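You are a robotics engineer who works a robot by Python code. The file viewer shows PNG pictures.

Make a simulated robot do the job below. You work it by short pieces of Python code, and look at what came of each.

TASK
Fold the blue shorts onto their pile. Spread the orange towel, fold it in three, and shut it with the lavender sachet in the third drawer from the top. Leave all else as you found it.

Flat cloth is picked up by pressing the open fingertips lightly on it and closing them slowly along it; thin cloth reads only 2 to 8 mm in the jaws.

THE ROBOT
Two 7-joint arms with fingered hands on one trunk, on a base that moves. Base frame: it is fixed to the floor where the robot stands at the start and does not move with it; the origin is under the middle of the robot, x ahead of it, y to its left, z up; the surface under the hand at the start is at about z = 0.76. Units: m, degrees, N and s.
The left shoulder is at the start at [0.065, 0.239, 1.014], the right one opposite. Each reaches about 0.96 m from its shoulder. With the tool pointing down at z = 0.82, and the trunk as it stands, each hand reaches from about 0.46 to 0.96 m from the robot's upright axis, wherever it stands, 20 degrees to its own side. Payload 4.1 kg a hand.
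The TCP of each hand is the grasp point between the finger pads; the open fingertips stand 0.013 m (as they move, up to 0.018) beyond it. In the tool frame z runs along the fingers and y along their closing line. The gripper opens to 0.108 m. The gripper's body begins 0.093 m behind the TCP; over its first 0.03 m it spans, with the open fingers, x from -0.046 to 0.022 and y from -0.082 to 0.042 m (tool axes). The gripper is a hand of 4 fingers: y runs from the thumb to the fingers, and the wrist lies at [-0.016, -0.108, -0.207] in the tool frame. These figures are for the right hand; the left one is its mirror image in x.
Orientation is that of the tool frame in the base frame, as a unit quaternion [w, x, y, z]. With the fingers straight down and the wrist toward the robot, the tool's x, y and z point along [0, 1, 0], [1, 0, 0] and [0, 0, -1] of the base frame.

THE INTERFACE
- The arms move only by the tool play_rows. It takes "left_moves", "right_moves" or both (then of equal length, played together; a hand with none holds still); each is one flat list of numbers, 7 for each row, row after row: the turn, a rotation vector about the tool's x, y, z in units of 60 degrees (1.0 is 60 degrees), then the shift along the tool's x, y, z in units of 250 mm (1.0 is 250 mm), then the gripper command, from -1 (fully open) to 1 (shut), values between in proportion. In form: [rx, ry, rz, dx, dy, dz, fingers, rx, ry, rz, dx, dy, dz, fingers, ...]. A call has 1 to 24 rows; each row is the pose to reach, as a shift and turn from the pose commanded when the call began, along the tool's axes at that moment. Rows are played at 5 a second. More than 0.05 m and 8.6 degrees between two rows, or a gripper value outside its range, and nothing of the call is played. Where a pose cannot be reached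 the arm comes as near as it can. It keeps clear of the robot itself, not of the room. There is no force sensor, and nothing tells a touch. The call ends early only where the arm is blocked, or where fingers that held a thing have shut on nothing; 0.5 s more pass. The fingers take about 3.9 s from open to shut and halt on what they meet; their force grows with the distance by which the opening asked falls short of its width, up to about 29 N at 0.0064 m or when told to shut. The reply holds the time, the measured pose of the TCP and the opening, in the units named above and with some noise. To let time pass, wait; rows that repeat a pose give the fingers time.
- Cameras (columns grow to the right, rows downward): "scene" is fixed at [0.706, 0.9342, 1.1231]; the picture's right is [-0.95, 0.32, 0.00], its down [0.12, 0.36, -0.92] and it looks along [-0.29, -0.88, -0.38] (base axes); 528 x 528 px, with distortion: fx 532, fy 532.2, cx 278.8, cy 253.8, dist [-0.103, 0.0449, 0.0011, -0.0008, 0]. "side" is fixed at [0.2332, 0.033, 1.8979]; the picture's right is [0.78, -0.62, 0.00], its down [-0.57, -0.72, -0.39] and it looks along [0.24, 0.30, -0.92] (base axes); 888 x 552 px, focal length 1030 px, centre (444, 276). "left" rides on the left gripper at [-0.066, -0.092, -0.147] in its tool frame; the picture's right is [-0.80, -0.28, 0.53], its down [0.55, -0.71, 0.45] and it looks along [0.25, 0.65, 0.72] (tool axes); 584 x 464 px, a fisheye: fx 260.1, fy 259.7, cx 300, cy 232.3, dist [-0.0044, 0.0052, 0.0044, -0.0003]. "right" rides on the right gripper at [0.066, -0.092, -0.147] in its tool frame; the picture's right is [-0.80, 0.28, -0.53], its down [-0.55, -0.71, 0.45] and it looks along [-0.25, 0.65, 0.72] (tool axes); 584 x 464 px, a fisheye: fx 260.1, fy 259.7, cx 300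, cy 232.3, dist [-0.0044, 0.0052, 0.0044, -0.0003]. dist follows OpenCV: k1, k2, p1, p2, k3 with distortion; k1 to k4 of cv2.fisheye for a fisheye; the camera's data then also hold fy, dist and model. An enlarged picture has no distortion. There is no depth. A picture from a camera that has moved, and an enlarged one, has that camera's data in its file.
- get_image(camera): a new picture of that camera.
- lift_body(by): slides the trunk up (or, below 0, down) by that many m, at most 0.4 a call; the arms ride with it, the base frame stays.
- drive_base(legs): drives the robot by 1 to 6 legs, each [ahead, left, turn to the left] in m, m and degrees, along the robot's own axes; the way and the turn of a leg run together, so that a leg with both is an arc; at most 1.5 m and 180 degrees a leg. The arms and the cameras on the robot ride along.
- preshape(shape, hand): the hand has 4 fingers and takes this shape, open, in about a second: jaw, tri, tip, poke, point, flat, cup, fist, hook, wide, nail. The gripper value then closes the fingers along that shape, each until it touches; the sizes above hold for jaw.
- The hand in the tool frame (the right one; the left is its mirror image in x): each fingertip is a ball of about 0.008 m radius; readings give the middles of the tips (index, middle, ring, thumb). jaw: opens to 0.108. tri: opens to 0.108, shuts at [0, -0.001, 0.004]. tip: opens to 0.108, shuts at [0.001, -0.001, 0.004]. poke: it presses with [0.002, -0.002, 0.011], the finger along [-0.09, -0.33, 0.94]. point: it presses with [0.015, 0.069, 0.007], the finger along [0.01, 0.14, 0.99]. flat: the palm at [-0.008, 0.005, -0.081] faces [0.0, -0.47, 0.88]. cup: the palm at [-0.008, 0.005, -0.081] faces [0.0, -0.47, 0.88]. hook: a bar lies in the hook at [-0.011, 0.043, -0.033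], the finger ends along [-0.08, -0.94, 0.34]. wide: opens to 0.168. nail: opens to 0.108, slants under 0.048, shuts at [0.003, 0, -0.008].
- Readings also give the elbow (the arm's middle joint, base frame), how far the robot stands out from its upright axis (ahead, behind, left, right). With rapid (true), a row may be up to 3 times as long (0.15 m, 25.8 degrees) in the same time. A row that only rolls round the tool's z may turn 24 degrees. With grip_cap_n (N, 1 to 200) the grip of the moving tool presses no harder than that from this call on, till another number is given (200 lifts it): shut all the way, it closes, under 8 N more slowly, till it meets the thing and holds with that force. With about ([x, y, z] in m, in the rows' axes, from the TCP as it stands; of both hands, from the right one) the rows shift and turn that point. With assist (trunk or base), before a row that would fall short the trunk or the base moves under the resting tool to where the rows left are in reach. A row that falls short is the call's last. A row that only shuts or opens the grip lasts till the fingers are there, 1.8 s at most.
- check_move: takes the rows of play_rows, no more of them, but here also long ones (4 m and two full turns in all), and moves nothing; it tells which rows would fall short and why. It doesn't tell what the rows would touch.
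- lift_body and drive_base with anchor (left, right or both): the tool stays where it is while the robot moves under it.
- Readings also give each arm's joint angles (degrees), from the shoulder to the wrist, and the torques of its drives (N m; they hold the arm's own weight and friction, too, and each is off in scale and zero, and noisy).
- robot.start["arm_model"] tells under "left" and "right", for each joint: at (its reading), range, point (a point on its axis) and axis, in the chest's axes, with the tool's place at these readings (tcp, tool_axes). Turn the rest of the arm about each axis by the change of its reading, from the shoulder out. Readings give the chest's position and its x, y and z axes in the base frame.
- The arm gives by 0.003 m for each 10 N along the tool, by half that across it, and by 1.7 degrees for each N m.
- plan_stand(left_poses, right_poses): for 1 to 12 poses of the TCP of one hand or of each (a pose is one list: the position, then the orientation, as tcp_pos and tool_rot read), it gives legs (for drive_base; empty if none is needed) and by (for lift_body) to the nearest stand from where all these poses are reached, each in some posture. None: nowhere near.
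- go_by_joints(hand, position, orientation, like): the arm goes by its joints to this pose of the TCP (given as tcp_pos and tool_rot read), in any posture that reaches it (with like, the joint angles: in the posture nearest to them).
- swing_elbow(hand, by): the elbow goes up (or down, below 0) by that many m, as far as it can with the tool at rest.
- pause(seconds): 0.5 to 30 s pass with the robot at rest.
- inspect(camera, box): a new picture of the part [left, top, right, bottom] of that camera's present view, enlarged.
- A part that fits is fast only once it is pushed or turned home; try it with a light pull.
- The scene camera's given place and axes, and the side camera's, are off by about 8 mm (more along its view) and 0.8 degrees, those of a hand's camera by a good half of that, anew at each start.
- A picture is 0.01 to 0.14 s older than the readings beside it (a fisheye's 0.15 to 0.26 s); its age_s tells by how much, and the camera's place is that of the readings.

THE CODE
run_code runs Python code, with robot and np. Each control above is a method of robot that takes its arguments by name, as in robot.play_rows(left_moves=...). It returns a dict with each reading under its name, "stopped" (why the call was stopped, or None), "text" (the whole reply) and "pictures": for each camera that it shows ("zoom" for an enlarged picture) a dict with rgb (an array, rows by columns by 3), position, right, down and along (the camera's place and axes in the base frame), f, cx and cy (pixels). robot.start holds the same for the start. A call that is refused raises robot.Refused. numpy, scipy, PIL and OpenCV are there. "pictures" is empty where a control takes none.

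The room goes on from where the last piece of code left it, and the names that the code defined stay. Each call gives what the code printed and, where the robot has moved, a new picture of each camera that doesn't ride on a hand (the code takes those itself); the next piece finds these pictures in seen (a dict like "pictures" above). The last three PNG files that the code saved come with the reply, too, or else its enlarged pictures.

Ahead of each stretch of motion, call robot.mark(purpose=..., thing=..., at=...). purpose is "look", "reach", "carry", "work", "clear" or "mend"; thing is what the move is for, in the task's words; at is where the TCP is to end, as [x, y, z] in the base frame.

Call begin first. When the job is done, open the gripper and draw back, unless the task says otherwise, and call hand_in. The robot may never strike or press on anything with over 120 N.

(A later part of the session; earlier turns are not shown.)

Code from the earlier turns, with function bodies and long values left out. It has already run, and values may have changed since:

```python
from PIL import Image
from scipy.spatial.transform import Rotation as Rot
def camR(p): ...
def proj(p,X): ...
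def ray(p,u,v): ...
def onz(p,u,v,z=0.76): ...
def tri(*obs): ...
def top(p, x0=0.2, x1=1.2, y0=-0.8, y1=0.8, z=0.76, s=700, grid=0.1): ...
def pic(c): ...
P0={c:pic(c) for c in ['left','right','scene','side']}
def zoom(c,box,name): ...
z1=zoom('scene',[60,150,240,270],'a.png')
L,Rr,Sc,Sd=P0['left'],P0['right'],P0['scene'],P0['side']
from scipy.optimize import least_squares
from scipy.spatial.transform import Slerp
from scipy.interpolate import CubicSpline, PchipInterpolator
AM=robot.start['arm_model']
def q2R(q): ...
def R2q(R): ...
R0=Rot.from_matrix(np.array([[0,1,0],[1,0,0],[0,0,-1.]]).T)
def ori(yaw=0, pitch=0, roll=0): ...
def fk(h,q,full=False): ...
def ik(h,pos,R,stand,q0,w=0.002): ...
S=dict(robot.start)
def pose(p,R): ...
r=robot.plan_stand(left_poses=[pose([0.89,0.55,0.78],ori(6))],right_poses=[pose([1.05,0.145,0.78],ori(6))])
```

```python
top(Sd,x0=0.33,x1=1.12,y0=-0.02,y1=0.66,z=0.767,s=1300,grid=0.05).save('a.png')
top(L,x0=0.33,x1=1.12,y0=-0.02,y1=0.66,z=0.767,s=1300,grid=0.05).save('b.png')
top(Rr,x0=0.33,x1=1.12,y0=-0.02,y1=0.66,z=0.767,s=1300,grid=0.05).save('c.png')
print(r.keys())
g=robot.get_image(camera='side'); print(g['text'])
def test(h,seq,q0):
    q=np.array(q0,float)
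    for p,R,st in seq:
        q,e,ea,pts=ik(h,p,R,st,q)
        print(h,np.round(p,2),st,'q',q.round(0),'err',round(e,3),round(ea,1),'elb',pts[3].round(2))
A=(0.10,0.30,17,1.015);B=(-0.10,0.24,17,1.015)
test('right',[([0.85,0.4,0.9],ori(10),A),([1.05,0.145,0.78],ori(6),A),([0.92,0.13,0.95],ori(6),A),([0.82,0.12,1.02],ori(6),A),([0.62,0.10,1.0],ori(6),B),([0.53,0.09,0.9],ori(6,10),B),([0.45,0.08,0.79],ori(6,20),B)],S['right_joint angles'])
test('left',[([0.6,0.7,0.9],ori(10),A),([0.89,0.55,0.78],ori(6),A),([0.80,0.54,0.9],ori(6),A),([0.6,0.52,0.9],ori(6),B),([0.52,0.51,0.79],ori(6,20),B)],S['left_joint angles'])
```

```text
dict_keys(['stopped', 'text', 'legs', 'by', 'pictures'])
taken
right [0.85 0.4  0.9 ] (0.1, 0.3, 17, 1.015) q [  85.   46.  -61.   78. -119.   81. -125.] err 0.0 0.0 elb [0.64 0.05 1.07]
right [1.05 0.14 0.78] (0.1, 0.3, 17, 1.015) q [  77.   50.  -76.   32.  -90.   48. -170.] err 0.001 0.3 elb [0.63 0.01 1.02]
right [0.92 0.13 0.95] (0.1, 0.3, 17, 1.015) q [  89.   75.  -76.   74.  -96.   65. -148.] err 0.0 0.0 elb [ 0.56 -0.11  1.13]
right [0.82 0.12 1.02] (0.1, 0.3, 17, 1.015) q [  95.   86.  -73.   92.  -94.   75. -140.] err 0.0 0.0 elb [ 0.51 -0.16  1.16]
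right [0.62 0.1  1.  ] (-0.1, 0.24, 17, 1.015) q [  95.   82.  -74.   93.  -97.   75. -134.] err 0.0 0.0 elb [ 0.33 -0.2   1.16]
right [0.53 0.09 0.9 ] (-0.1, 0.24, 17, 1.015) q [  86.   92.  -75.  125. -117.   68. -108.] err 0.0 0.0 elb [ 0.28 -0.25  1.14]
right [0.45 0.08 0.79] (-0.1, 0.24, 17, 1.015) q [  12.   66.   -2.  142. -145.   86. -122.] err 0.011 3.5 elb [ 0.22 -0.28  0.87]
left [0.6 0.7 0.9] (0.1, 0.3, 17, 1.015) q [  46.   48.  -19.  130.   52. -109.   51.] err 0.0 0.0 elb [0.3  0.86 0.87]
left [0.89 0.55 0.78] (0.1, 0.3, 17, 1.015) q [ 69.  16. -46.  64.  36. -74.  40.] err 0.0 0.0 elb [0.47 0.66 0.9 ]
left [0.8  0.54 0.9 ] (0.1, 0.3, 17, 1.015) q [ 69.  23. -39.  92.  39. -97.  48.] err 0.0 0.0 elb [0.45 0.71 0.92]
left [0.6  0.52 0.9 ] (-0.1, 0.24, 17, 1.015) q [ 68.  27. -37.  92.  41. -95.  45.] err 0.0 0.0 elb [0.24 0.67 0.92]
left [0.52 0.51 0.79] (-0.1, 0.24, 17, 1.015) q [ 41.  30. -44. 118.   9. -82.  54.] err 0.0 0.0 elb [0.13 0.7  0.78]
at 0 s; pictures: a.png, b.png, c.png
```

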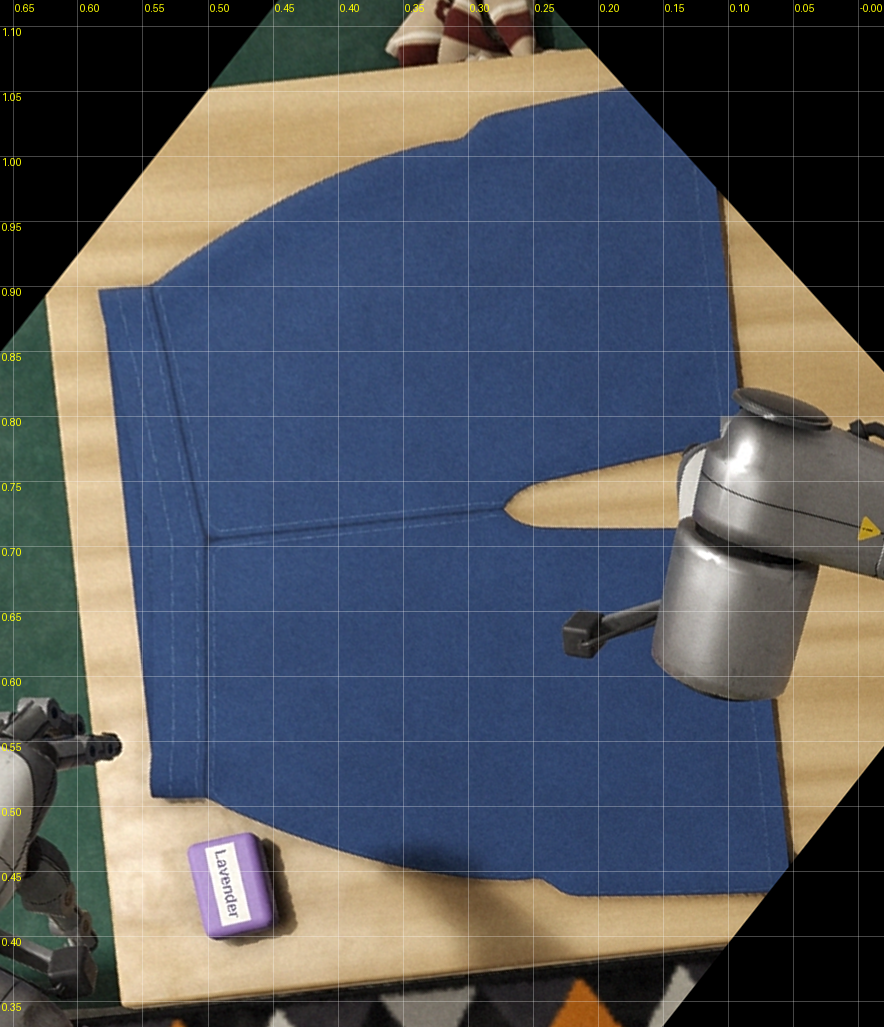

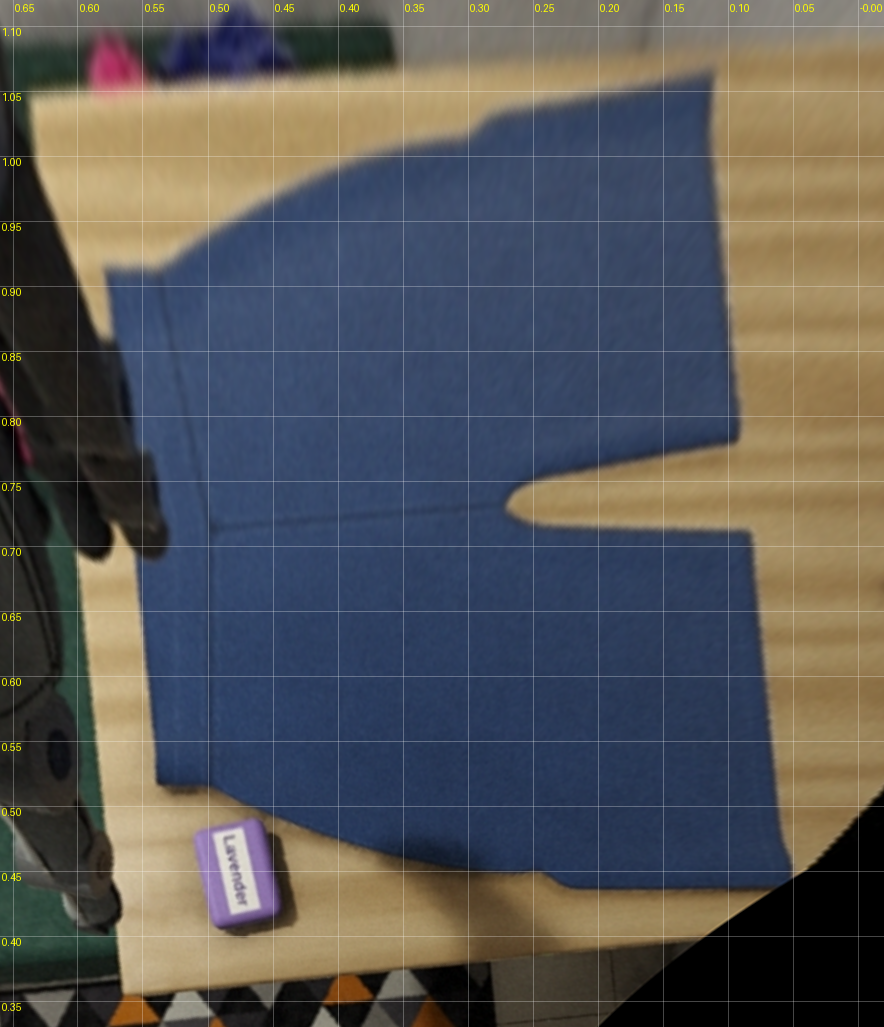

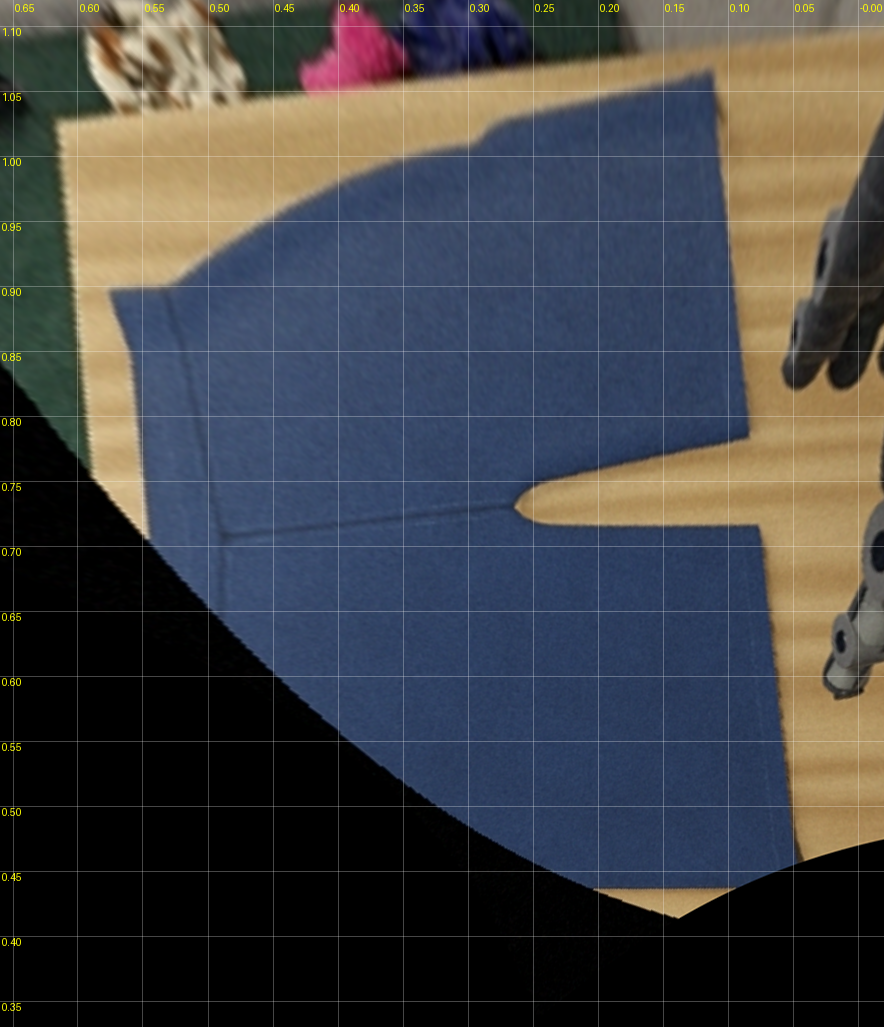

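```python
from scipy.spatial.transform import RotationSpline
CMD={};GR={'left':-1.0,'right':-1.0}
def upd(r):
    for k,v in r.items():
        if k not in('pictures','text'): S[k]=v
def sync(hs=('left','right')):
    for h in hs: CMD[h]=(np.array(S[h+'_tcp_pos'],float),q2R(S[h+'_tool_rot']))
sync()
def show(r=None,hs=('left','right')):
    print('t',S['time'],'stopped',S['stopped'],'base',S['robot x, y, heading'],'chest',S['chest position'])
    for h in hs:
        print(' ',h,np.round(S[h+'_tcp_pos'],4),'cmd',CMD[h][0].round(4),'dang',round(np.degrees((q2R(S[h+'_tool_rot'])*CMD[h][1].inv()).magnitude()),2),'w',S[h+'_grip_width'],'q',S[h+'_joint angles'],'elb',S[h+'_elbow'])
        print('    tips',np.round(S[h+'_fingertips'],4).tolist(),'tq',S[h+'_joint torques'])
def torows(h,rows,base=None):
    p0,Rc=base or CMD[h]; out=[]
    for p,R,g in rows:
        out+=list(np.degrees((Rc.inv()*R).as_rotvec())/60)+list(Rc.inv().apply(np.array(p)-p0)/0.25)+[float(np.clip(g,-1,1))]
    return [float(v) for v in out]
def gval(w): return 1-2*w/0.108
def path(W,v=0.2,wv=36,ease=True,n=None,smooth=True,start=None):
    # W: {hand:[(pos,R,g),...]} way points after the present pose
    K={h:[(start[h] if start else (CMD[h][0],CMD[h][1],GR[h]))]+[(np.array(p,float),R,g) for p,R,g in W[h]] for h in W}
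    m=len(next(iter(K.values())))
    seg=[max(max(np.linalg.norm(K[h][i+1][0]-K[h][i][0])/v,np.degrees((K[h][i+1][1]*K[h][i][1].inv()).magnitude())/wv,0.02) for h in K) for i in range(m-1)]
    T=np.r_[0,np.cumsum(seg)]
    F={}
    for h in K:
        Pp=np.array([k[0] for k in K[h]]);Rs=Rot.concatenate([k[1] for k in K[h]]);G=np.array([k[2] for k in K[h]])
        fp=PchipInterpolator(T,Pp) if smooth and m>2 else (lambda t,Pp=Pp:np.stack([np.interp(t,T,Pp[:,i]) for i in range(3)],-1))
        F[h]=(fp,Slerp(T,Rs),G)
    N=n or max(2,int(np.ceil(T[-1]*5))+(2 if ease else 0))
    while True:
        w=np.ones(N)
        if ease and N>=5: w[0]=w[-1]=0.35; w[1]=w[-2]=0.75
        ts=np.clip(np.cumsum(w)/w.sum()*T[-1],0,T[-1])
        out={h:[(F[h][0](t),F[h][1](t),float(np.interp(t,T,F[h][2]))) for t in ts] for h in K}
        ok=True
        for h in K:
            pr=K[h][0]
            for rw in out[h]:
                if np.linalg.norm(rw[0]-pr[0])>0.049 or np.degrees((rw[1]*pr[1].inv()).magnitude())>8.4: ok=False
                pr=rw
        if ok: return out
        N+=1
def check(rows):
    n=len(next(iter(rows.values()))); idx=np.unique(np.linspace(0,n-1,min(n,24)).round().astype(int))
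    r=robot.check_move(**{h+'_moves':torows(h,[rows[h][i] for i in idx]) for h in rows}); print(n,'rows:',r['text']); return r
def play(rows,**kw):
    n=len(next(iter(rows.values()))); nc=int(np.ceil(n/24)); b=np.linspace(0,n,nc+1).round().astype(int)
    for i in range(nc):
        r=robot.play_rows(**{h+'_moves':torows(h,rows[h][b[i]:b[i+1]]) for h in rows},**kw); upd(r)
        for h in rows: GR[h]=rows[h][b[i+1]-1][2]
        if r['stopped']:
            print('STOPPED',r['stopped'],r['text'][:600]); sync(list(rows)); return r
        for h in rows: CMD[h]=(np.array(rows[h][b[i+1]-1][0]),rows[h][b[i+1]-1][1])
    return r
def legto(x,y,hd):
    x0,y0,h0=S['robot x, y, heading']; th=np.radians((hd-h0+180)%360-180)
    d=Rot.from_euler('z',-(np.radians(h0)+th/2)).apply([x-x0,y-y0,0])/np.sinc(th/2/np.pi)
    return [float(d[0]),float(d[1]),float(np.degrees(th))]
def drive(x,y,hd,**kw):
    r=robot.drive_base(legs=[legto(x,y,hd)],**kw); upd(r); sync()
    if r['stopped']: print('STOPPED',r['stopped'])
    return r
robot.mark(purpose='reach',thing='blue shorts',at=[1.025,0.145,0.78])
r=drive(0.095,0.29,17); print(r['text'])
```

```text
time: 2.5
left_tcp_pos: [0.3642, 0.8817, 0.9697]
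left_tool_rot: [0.0, 0.595, 0.804, -0.001]
left_grip_width: 0.1077
left_shape: jaw
left_fingertips: [[-0.0092, 0.0608, 0.0043], [0.0107, 0.0612, 0.0034], [0.029, 0.0616, 0.0005], [0.0064, -0.0606, 0.0018]]
left_joint angles: [-12.5, 83.0, 45.2, 135.0, 85.8, -88.9, 37.2]
left_joint torques: [5.54, 26.5, 8.5, 0.1, -1.48, 0.77, 0.26]
left_elbow: [-0.033, 0.902, 0.988]
right_tcp_pos: [0.6653, 0.5611, 0.9147]
right_tool_rot: [0.0, 0.595, 0.804, -0.001]
right_grip_width: 0.1079
right_shape: jaw
right_fingertips: [[0.0092, 0.0609, 0.0037], [-0.0101, 0.0622, 0.0048], [-0.0278, 0.0618, 0.0006], [-0.0069, -0.0616, 0.0022]]
right_joint angles: [94.1, 26.9, -62.3, 85.9, -120.4, 92.8, -105.7]
right_joint torques: [22.37, 7.24, 9.86, 0.82, -0.08, -0.05, 0.29]
right_elbow: [0.62, 0.184, 1.087]
trunk travel left (down, up): [-0.52, 0.42]
robot x, y, heading: [0.0963, 0.2877, 17.1]
stands out: [0.71, 0.29, 0.7, 0.32]
chest position: [0.0966, 0.2937, 1.018]
chest axes: [[0.9564, 0.2922, -0.0035], [-0.2922, 0.9564, -0.0027], [0.0026, 0.0036, 1.0]]
at 2 s; pictures: scene, side
```

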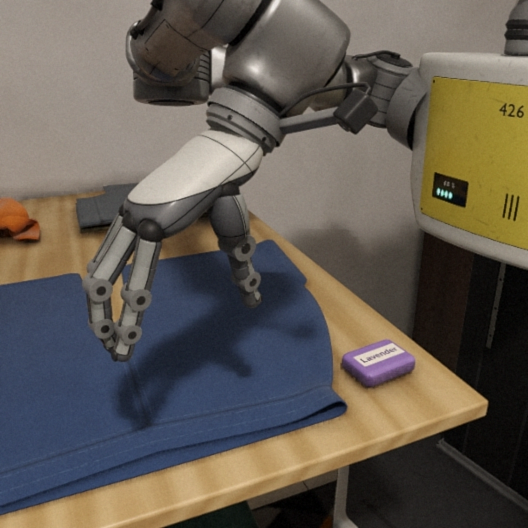

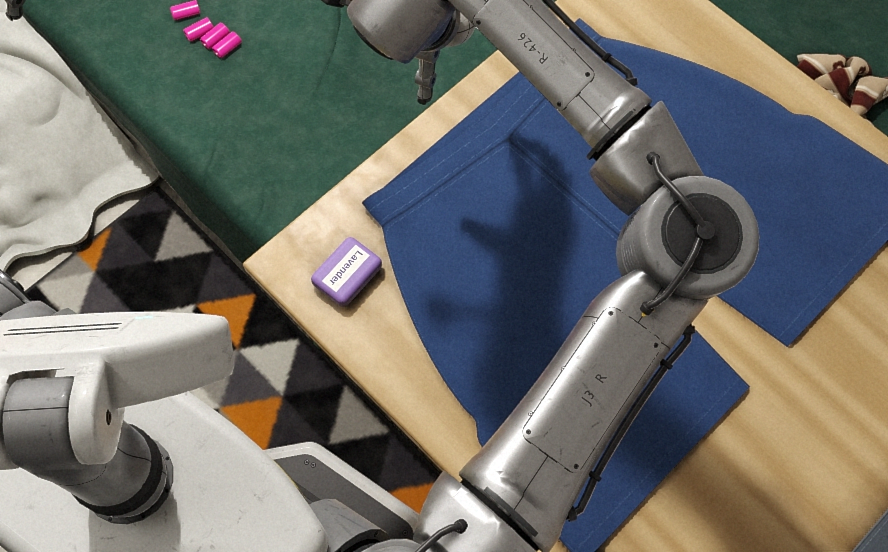

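```python
def save(p,name,k=2): Image.fromarray(p['rgb']).resize((p['rgb'].shape[1]*k,p['rgb'].shape[0]*k),Image.LANCZOS).save(name)
P1={c:pic(c) for c in ['left','right','scene','side']}
save(P1['left'],'a.png');save(P1['right'],'b.png')
g0=gval(0.055)
GL=np.array([0.870,0.545,0.78]);GRp=np.array([1.025,0.145,0.78])
rows=path({'left':[([0.66,0.70,0.93],ori(11),-0.5),(GL+[0,0,0.05],ori(6),g0),(GL,ori(6),g0)],'right':[([0.87,0.32,0.90],ori(11),-0.5),(GRp+[0,0,0.05],ori(6),g0),(GRp,ori(6),g0)]})
check(rows)
```

```text
20 rows: left hand would fall short: row 11, 12, 13, 14, 15, 16, 17, 18, 19, 20 (row 11: joint 1, 2 at its end (1 is at the shoulder); short by 0.026 m and 0.0 degrees; the last pose is in reach with the trunk moved by 0.15 m; with assist the robot looks for a place from which the rows are in reach)
left fingertips at the last pose, as now bent (base frame): [[0.931, 0.542, 0.775], [0.93, 0.561, 0.775], [0.928, 0.579, 0.78], [0.808, 0.545, 0.777]]
right fingertips at the last pose, as now bent (base frame): [[1.084, 0.159, 0.776], [1.087, 0.14, 0.776], [1.089, 0.122, 0.78], [0.964, 0.13, 0.778]]
at 2 s; pictures: scene, side, a.png, b.png
```

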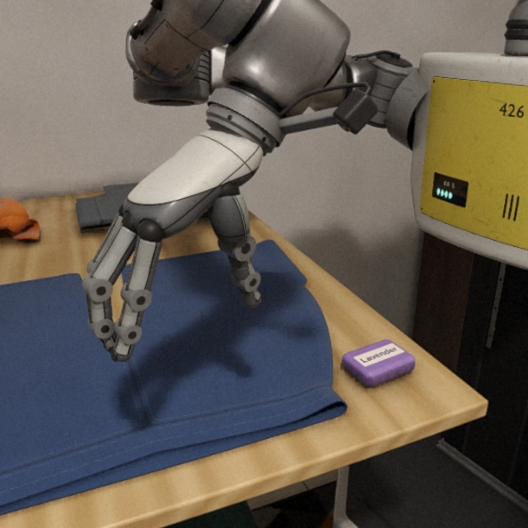

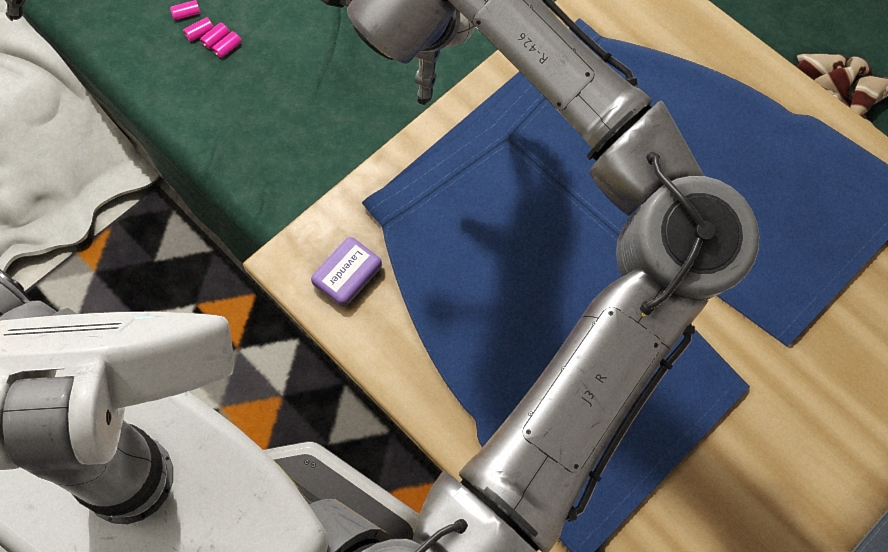

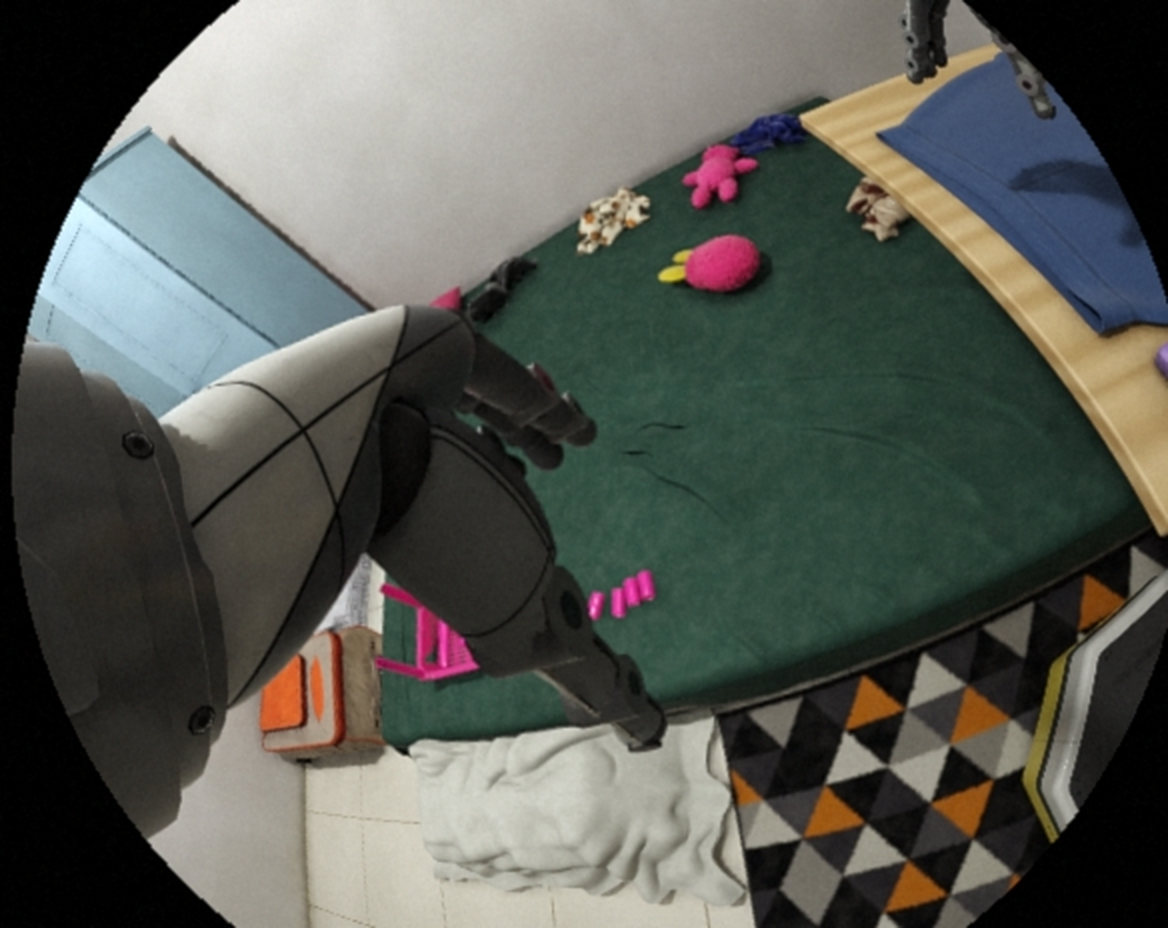

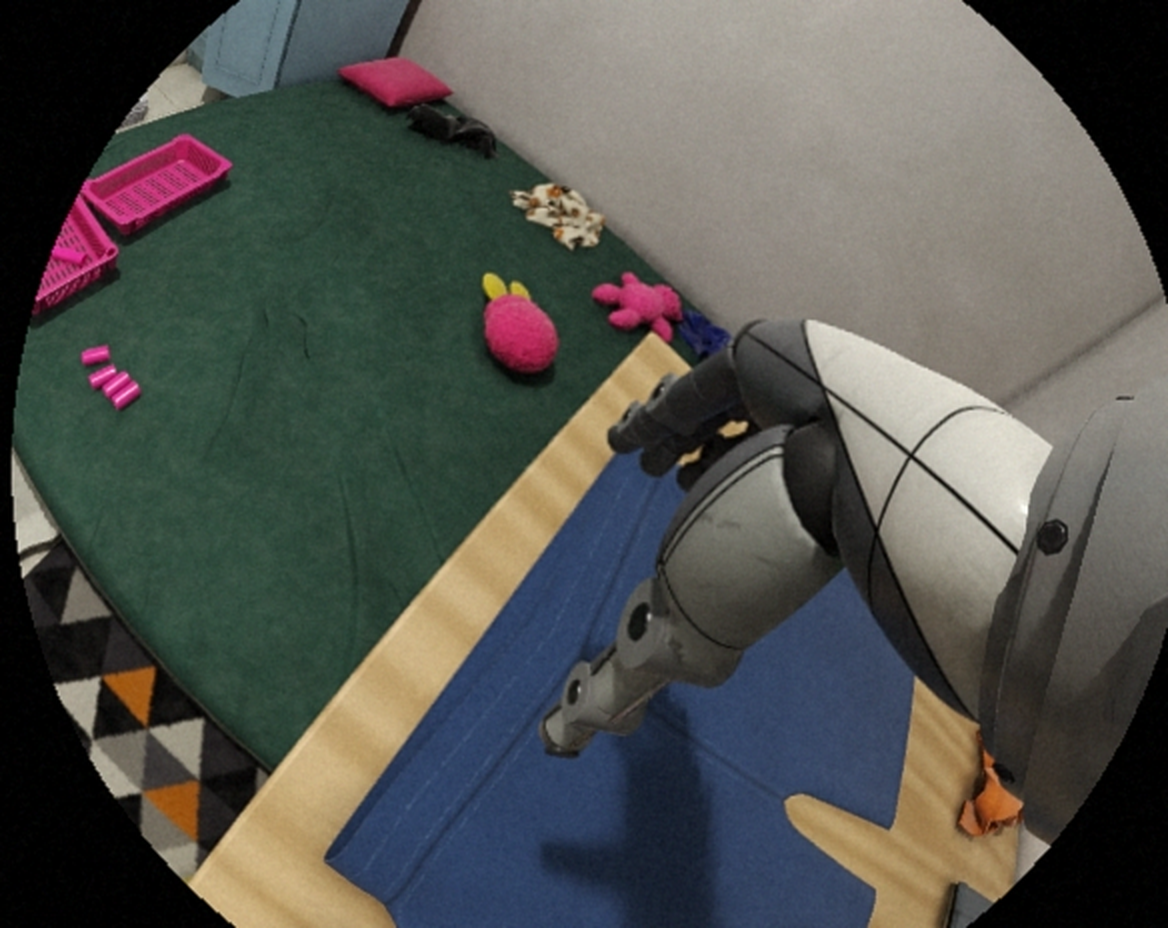

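```python
for mid,Rm in [([0.60,0.72,0.86],ori(11)),([0.55,0.62,0.90],ori(5)),([0.62,0.78,0.88],ori(15,15)),([0.62,0.72,0.92],ori(10,0,15)),([0.62,0.72,0.92],ori(10,0,-15)),([0.60,0.65,0.90],ori(-15,10,0)),([0.62,0.75,0.90],ori(30,0,0)),([0.62,0.72,1.02],ori(10,0,0))]:
    rows=path({'left':[(mid,Rm,-0.5),(GL+[0,0,0.05],ori(6),g0),(GL,ori(6),g0)]})
    n=len(rows['left']); idx=np.unique(np.linspace(0,n-1,min(n,24)).round().astype(int))
    r=robot.check_move(left_moves=torows('left',[rows['left'][i] for i in idx])); print(mid,r['text'].split('\n')[0])
print(r)
```

```text
[0.6, 0.72, 0.86] left hand would fall short: row 11, 12, 13, 14, 15, 16, 17, 18, 19, 20, 21 (row 11: joint 1, 2 at its end (1 is at the shoulder); short by 0.014 m and 0.0 degrees; the last pose is in reach with the trunk moved by 0.15 m; with assist the robot looks for a place from which the rows are in reach)
[0.55, 0.62, 0.9] left hand would fall short: row 5, 6, 7, 12, 13, 14, 15, 16, 17, 18, 19, 20, 21, 22 (row 5: joint 1, 4 at its end (1 is at the shoulder); short by 0.029 m and 1.0 degrees; the last pose is in reach with the trunk moved by 0.15 m; with assist the robot looks for a place from which the rows are in reach)
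[0.62, 0.78, 0.88] left hand would fall short: row 15, 16, 17, 18, 19, 20, 21 (row 15: the arm would meet the other arm; short by 0.043 m and 2.0 degrees; the last pose is in reach with the trunk moved by 0.15 m; with assist the robot looks for a place from which the rows are in reach)
[0.62, 0.72, 0.92] left hand would fall short: row 10, 11, 12, 13, 14, 15, 16, 17, 18, 19, 20 (row 10: joint 1, 2 at its end (1 is at the shoulder); short by 0.019 m and 0.0 degrees; the last pose is in reach with the trunk moved by 0.15 m; with assist the robot looks for a place from which the rows are in reach)
[0.62, 0.72, 0.92] left hand would fall short: row 11, 12, 13, 14, 15, 16, 17, 18, 19, 20 (row 11: joint 1, 2 at its end (1 is at the shoulder); short by 0.012 m and 0.0 degrees; the last pose is in reach with the trunk moved by 0.15 m; with assist the robot looks for a place from which the rows are in reach)
[0.6, 0.65, 0.9] left hand would fall short: row 12, 13, 14, 15, 16, 17, 18, 19, 20, 21 (row 12: joint 1, 2 at its end (1 is at the shoulder); short by 0.007 m and 0.0 degrees; the last pose is in reach with the trunk moved by 0.15 m; with assist the robot looks for a place from which the rows are in reach)
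[0.62, 0.75, 0.9] left hand would fall short: row 10, 11, 12, 13, 14, 15, 16, 17, 18, 19, 20 (row 10: joint 1, 2 at its end (1 is at the shoulder); short by 0.012 m and 1.0 degrees; the last pose is in reach with the trunk moved by 0.15 m; with assist the robot looks for a place from which the rows are in reach)
[0.62, 0.72, 1.02] left hand would fall short: row 11, 12, 13, 14, 15, 16, 17, 18, 19, 20 (row 11: joint 1, 2 at its end (1 is at the shoulder); short by 0.04 m and 0.0 degrees; the last pose is in reach with the trunk moved by 0.15 m; with assist the robot looks for a place from which the rows are in reach)
{'stopped': None, 'text': 'left hand would fall short: row 11, 12, 13, 14, 15, 16, 17, 18, 19, 20 (row 11: joint 1, 2 at its end (1 is at the shoulder); short by 0.04 m and 0.0 degrees; the last pose is in reach with the trunk moved by 0.15 m; with assist the robot looks for a place from which the rows are in reach)\nleft fingertips at the last pose, as now bent (base frame): [[0.931, 0.542, 0.775], [0.93, 0.561, 0.775], [0.928, 0.579, 0.78], [0.808, 0.545, 0.777]]', 'left hand would fall short': 'row 11, 12, 13, 14, 15, 16, 17, 18, 19, 20 (row 11: joint 1, 2 at its end (1 is at the shoulder); short by 0.04 m and 0.0 degrees; the last pose is in reach with the trunk moved by 0.15 m; with assist the robot looks for a place from which the rows are in reach)', 'left fingertips at the last pose, as now bent (base frame)': [[0.931, 0.542, 0.775], [0.93, 0.561, 0.775], [0.928, 0.579, 0.78], [0.808, 0.545, 0.777]], 'pictures': {}}
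at 2 s; pictures: scene, side
```

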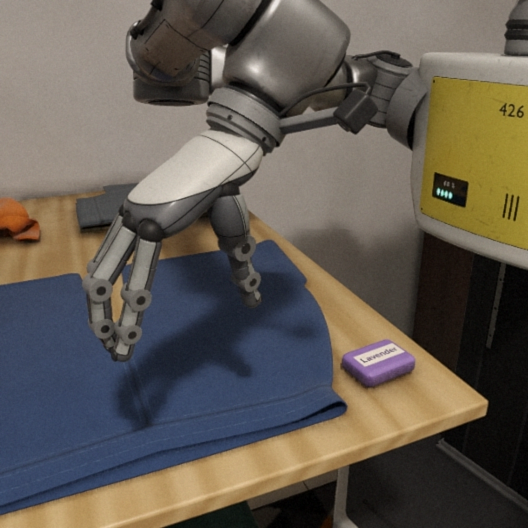

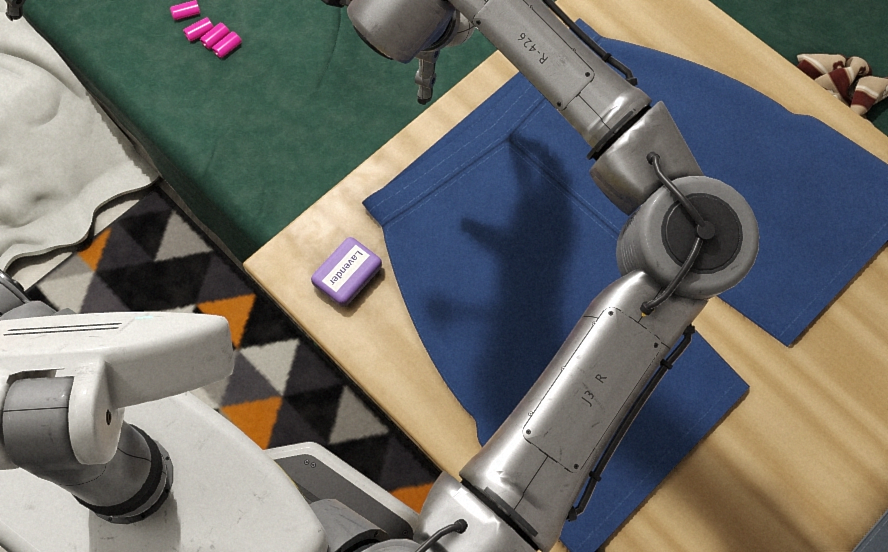

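```python
def stand(): 
    return tuple(S['robot x, y, heading'])+(S['chest position'][2],)
def postures(h,p,R,st=None,n=40,seed=0):
    st=st or stand(); rs=np.random.RandomState(seed); lo,hi=np.array(AM[h]['range']).T; out=[]
    for i in range(n):
        q0=np.array([rs.uniform(0,120),rs.uniform(0,80),rs.uniform(-110,30),rs.uniform(40,130),rs.uniform(-150,150),rs.uniform(-90,90),rs.uniform(-150,150)])
        q,e,ea,pts=ik(h,p,R,st,q0)
        if e<0.002 and ea<0.5: out.append((np.minimum(q-lo,hi-q).min(),q,pts[3]))
    out.sort(key=lambda a:-a[0]); return out
for m,q,e in postures('left',GL+[0,0,0.06],ori(6))[:14]: print(round(m),q.round(0),e.round(2))
rows=path({'right':[([0.87,0.32,0.90],ori(11),-0.5),(GRp+[-0.005,0,0.065],ori(6),g0)]})
rows['left']=[(CMD['left'][0],CMD['left'][1],rw[2]) for rw in rows['right']]
robot.mark(purpose='reach',thing='blue shorts, far hem corner',at=[1.025,0.145,0.78])
play(rows); show()
P2={c:pic(c) for c in ['right']}; save(P2['right'],'a.png')
```

```text
55 [ 95.  33. -92.  76.  70. -54.  63.] [0.46 0.71 1.09]
54 [ 88.  32. -81.  75.  63. -61.  59.] [0.46 0.71 1.05]
52 [ 86.  32. -77.  75.  61. -63.  58.] [0.46 0.71 1.04]
47 [ 81.  29. -68.  74.  56. -68.  54.] [0.46 0.71 1.01]
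43 [ 79.  28. -62.  74.  52. -72.  51.] [0.46 0.7  0.99]
40 [ 76.  25. -57.  73.  48. -75.  48.] [0.46 0.69 0.97]
37 [ 74.  23. -51.  72.  44. -78.  45.] [0.46 0.68 0.95]
35 [ 72.  21. -46.  72.  41. -80.  43.] [0.46 0.67 0.94]
35 [ 72.  20. -46.  71.  40. -80.  42.] [0.46 0.67 0.93]
34 [ 71.  20. -44.  71.  39. -81.  42.] [0.46 0.67 0.93]
33 [ 70.  18. -41.  71.  36. -82.  39.] [0.46 0.66 0.92]
31 [ 69.  14. -35.  70.  31. -84.  36.] [0.46 0.64 0.91]
29 [ 67.  10. -28.  68.  25. -86.  31.] [0.46 0.62 0.89]
28 [ 66.   7. -23.  67.  20. -87.  27.] [0.47 0.6  0.89]
t 6.7 stopped None base [0.0963, 0.2877, 17.1] chest [0.0972, 0.2917, 1.0182]
  left [0.3638 0.8799 0.9698] cmd [0.3642 0.8817 0.9697] dang 0.16 w 0.055 q [-12.6, 82.7, 45.3, 135.2, 85.6, -89.0, 37.0] elb [-0.033, 0.902, 0.986]
    tips [[-0.0084, 0.0347, 0.0038], [0.0102, 0.0343, 0.0036], [0.0262, 0.0361, 0.0002], [0.0029, -0.0342, 0.003]] tq [5.38, 24.76, 8.48, -0.18, -1.67, 0.86, 0.31]
  right [1.019  0.1438 0.8454] cmd [1.02  0.145 0.845] dang 0.0 w 0.0549 q [74.7, 55.2, -56.9, 44.8, -108.0, 60.6, -163.2] elb [0.613, -0.033, 1.028]
    tips [[0.008, 0.0352, 0.0042], [-0.0101, 0.0357, 0.0036], [-0.0266, 0.0363, 0.0], [-0.0027, -0.0363, 0.0031]] tq [23.98, 10.67, 8.16, 2.54, 0.67, -0.64, 0.19]
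at 7 s; pictures: scene, side, a.png
```

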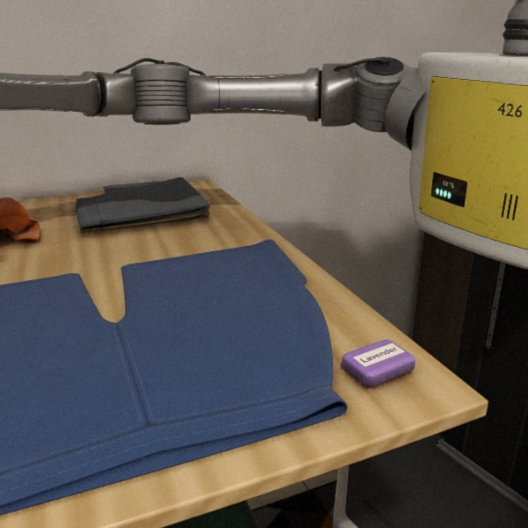

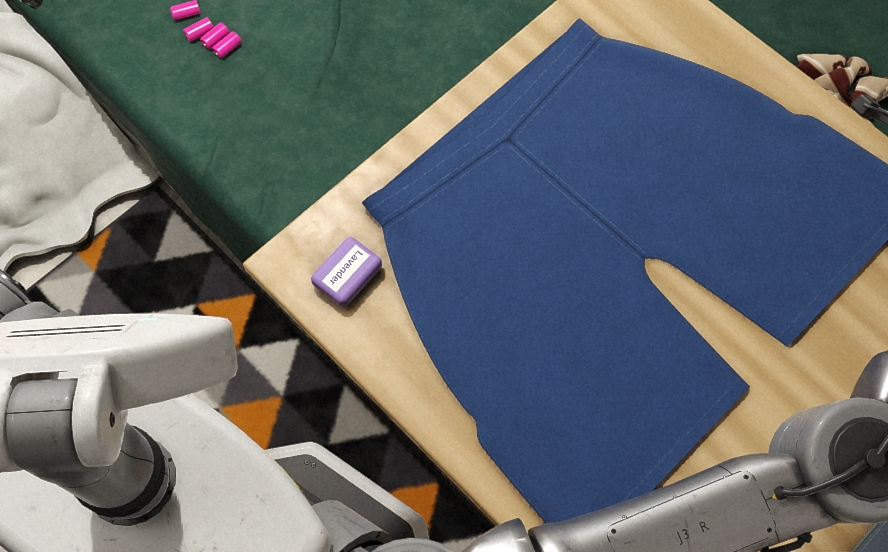

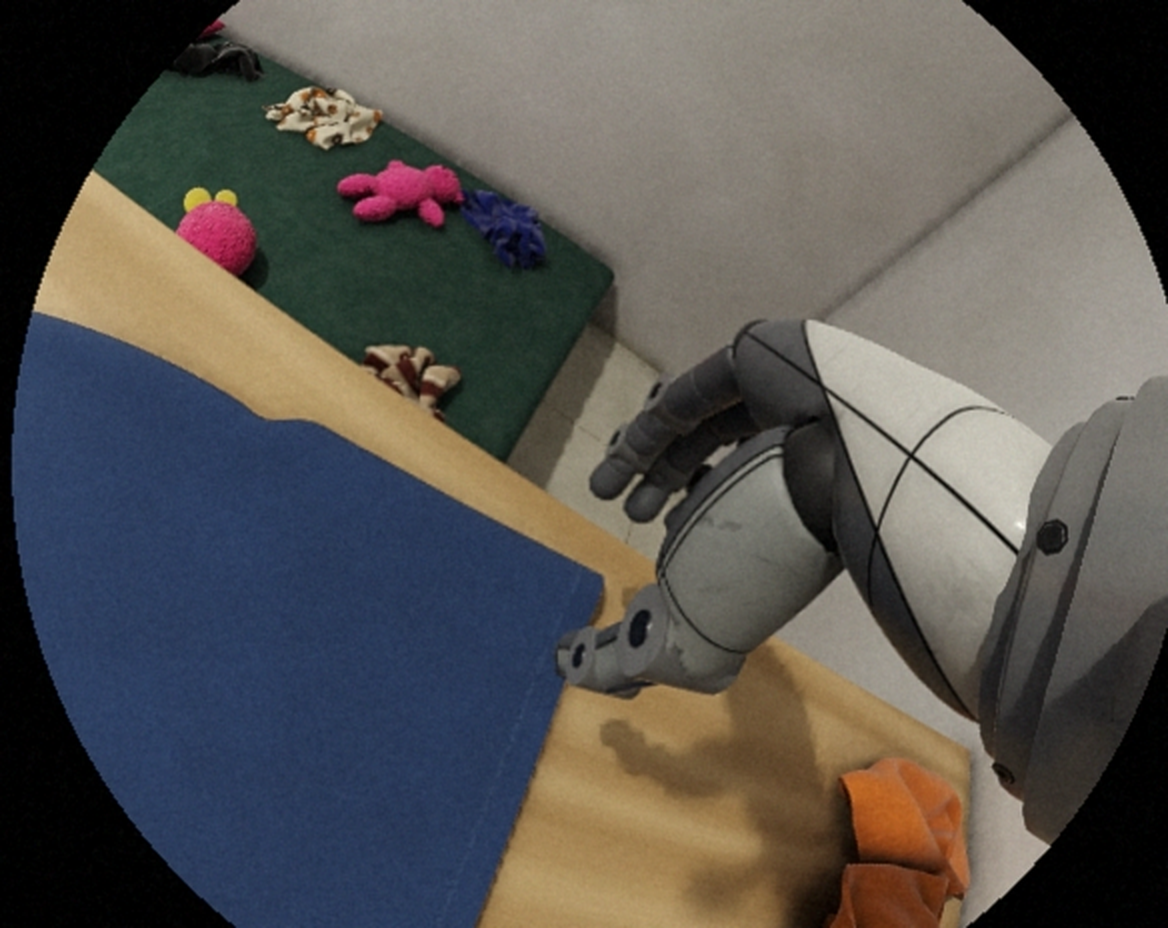

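```python
def gj(h,p,R,like=None):
    kw={'like':[float(v) for v in like]} if like is not None else {}
    r=robot.go_by_joints(hand=h,position=[float(v) for v in p],orientation=R2q(R),**kw); upd(r); sync([h])
    if r['stopped']: print('STOPPED',r['stopped'])
    return r
robot.mark(purpose='reach',thing='blue shorts, far waistband corner',at=[0.87,0.545,0.78])
gj('left',GL+[-0.005,0,0.08],ori(6),[86,32,-77,75,61,-63,58]); show()
P2={c:pic(c) for c in ['left','right','side','scene']}
save(P2['left'],'a.png')
top(P2['left'],x0=0.7,x1=1.0,y0=0.4,y1=0.7,z=0.767,s=2000,grid=0.025).save('b.png')
top(P2['right'],x0=0.85,x1=1.15,y0=0.0,y1=0.35,z=0.767,s=2000,grid=0.025).save('c.png')
print(tri((P2['right'],602/2,576/2),(Rr,625/2,277/2),(L,752/2,122/2)))
```

```text
t 11.1 stopped None base [0.0963, 0.2877, 17.1] chest [0.0996, 0.2905, 1.0169]
  left [0.8648 0.5455 0.86  ] cmd [0.8648 0.5455 0.86  ] dang 0.0 w 0.055 q [86.2, 32.3, -73.4, 77.1, 60.8, -66.8, 57.3] elb [0.453, 0.719, 1.037]
    tips [[-0.0084, 0.0347, 0.0038], [0.0102, 0.0343, 0.0036], [0.0262, 0.0361, 0.0002], [0.0029, -0.0342, 0.003]] tq [24.34, 11.49, 10.09, 0.93, -1.64, 0.71, 0.2]
  right [1.0194 0.142  0.8445] cmd [1.02  0.145 0.845] dang 0.16 w 0.0549 q [74.7, 55.7, -56.9, 45.6, -108.0, 60.8, -162.9] elb [0.612, -0.035, 1.028]
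    tips [[0.008, 0.0352, 0.0042], [-0.0101, 0.0357, 0.0036], [-0.0266, 0.0363, 0.0], [-0.0027, -0.0363, 0.0031]] tq [24.02, 10.19, 8.47, 2.41, 0.78, -0.7, 0.16]
(array([1.07250007, 0.10763699, 0.75855646]), [0.0006666460175312349, 0.0008483207893063137, 0.0006008551870003101])
at 11 s; pictures: scene, side, a.png, b.png, c.png
```

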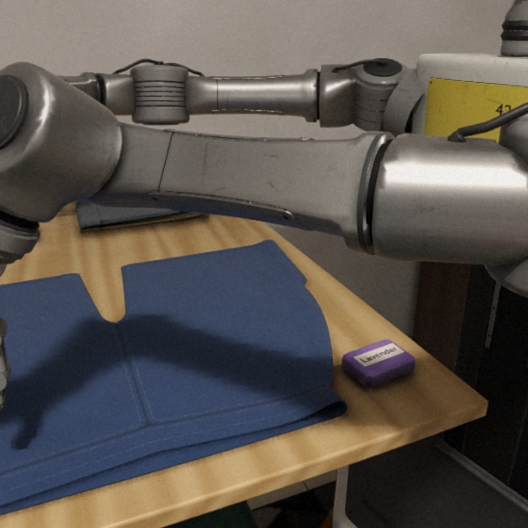

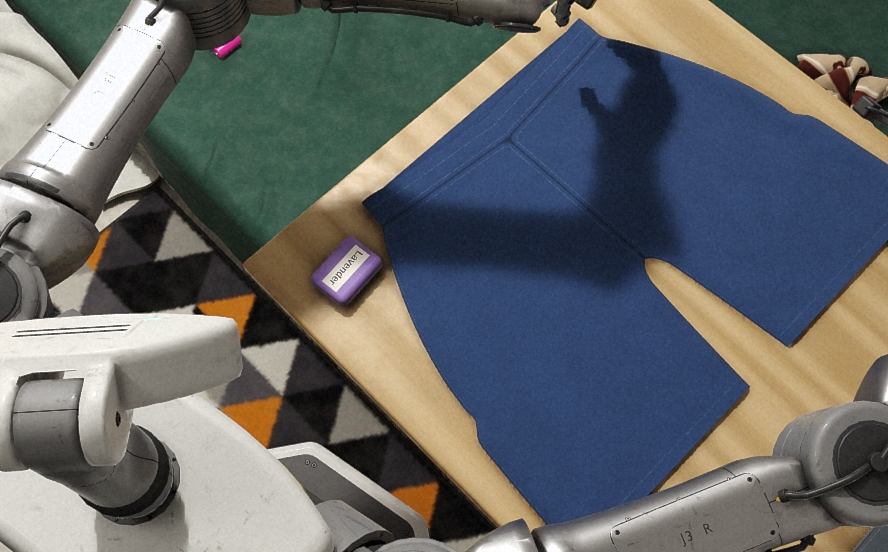

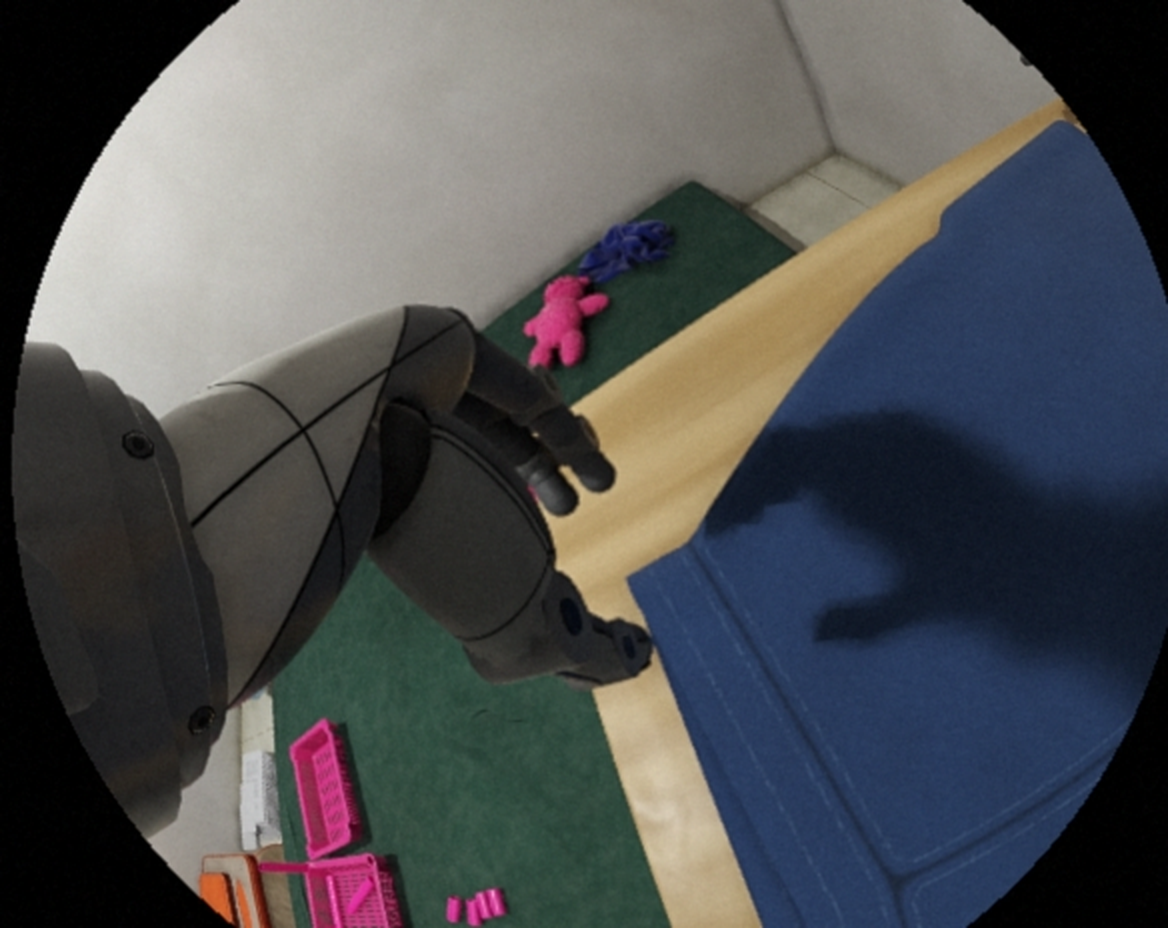

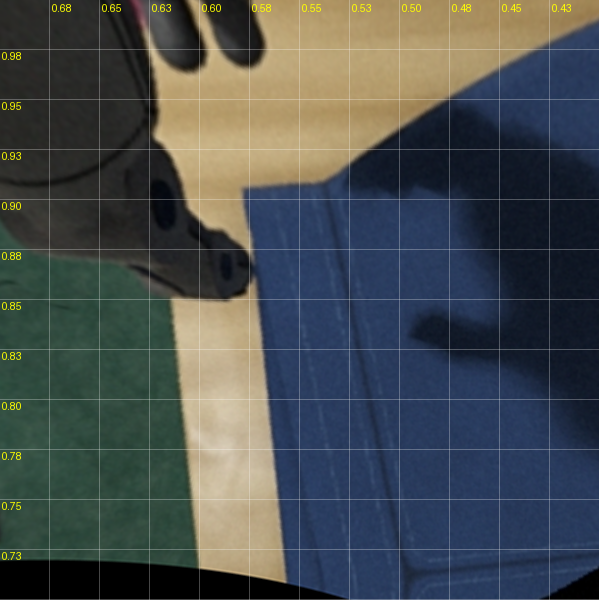

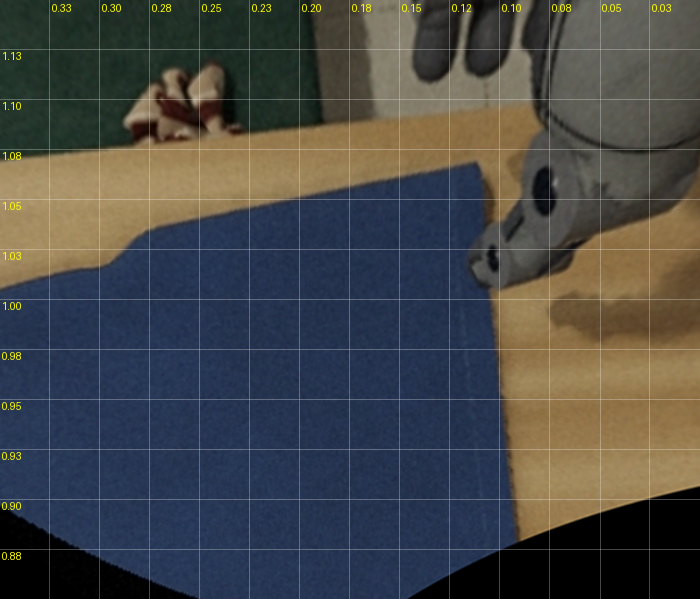

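```python
GL=np.array([0.874,0.543,0.78]);GRp=np.array([1.031,0.141,0.78])
def at(p,z): return np.array([p[0],p[1],z])
sync()
def jac(h):
    q=np.array(S[h+'_joint angles']);p0,_=fk(h,q);J=[]
    for i in range(7):
        d=np.zeros(7);d[i]=0.01;J.append((fk(h,q+d)[0]-p0)/np.radians(0.01))
    return np.array(J)
def brief(hs):
    for h in hs:
        print(h[0],'cmd',CMD[h][0].round(4),'d',((np.array(S[h+'_tcp_pos'])-CMD[h][0])*1000).round(1),'ang',np.degrees((q2R(S[h+'_tool_rot'])*CMD[h][1].inv()).as_rotvec()).round(1),'w',S[h+'_grip_width'],'tipz',[round(t[2]*1000,1) for t in S[h+'_fingertips']],'tipy',[round(t[1]*1000,1) for t in S[h+'_fingertips']],'tq',S[h+'_joint torques'])
rows=path({'left':[(at(GL,0.81),ori(6),g0),(at(GL,0.783),ori(6),g0)],'right':[(at(GRp,0.81),ori(6),g0),(at(GRp,0.783),ori(6),g0)]},v=0.1)
play(rows); brief(['left','right'])
for z in [0.779,0.775]:
    play({'left':[(at(GL,z),ori(6),g0)],'right':[(at(GRp,z),ori(6),g0)]}); brief(['left','right'])
zoom('left',[240,200,400,360],'a.png');zoom('right',[200,200,360,360],'b.png')
```

```text
l cmd [0.874 0.543 0.783] d [0.7 0.  0.1] ang [ 0.1 -0.2 -0.4] w 0.055 tipz [3.8, 3.6, 0.2, 3.0] tipy [34.7, 34.3, 36.1, -34.2] tq [23.91, 11.8, 8.87, 1.43, -1.73, 0.64, 0.32]
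r cmd [1.031 0.141 0.783] d [-0.4  1.3  0.6] ang [0.2 0.  0. ] w 0.0549 tipz [4.2, 3.6, 0.0, 3.1] tipy [35.2, 35.7, 36.3, -36.3] tq [24.68, 11.03, 7.84, 3.49, 0.73, -0.58, 0.21]
l cmd [0.874 0.543 0.779] d [ 0.9 -0.3 -0.6] ang [ 0.1 -0.1 -0.4] w 0.055 tipz [3.8, 3.6, 0.2, 3.0] tipy [34.7, 34.3, 36.1, -34.2] tq [24.04, 11.77, 10.17, 1.14, -1.82, 0.49, 0.23]
r cmd [1.031 0.141 0.779] d [0.  1.1 0.1] ang [0.2 0.  0. ] w 0.0549 tipz [4.2, 3.6, 0.0, 3.1] tipy [35.2, 35.7, 36.3, -36.3] tq [23.69, 11.48, 7.13, 2.81, 0.78, -0.55, 0.28]
l cmd [0.874 0.543 0.775] d [ 0.2 -0.2  0.5] ang [ 0.2 -0.1 -0.4] w 0.0547 tipz [3.8, 3.6, 0.2, 3.0] tipy [34.7, 34.3, 36.1, -34.2] tq [22.88, 10.62, 9.0, 0.89, -1.4, 0.55, 0.19]
r cmd [1.031 0.141 0.775] d [-0.4  1.2  0.9] ang [0.2 0.  0. ] w 0.0549 tipz [4.2, 3.6, 0.0, 3.1] tipy [35.2, 35.7, 36.3, -36.3] tq [23.74, 10.49, 7.5, 3.09, 0.6, -0.72, 0.17]
at 14 s; pictures: scene, side, a.png, b.png
```

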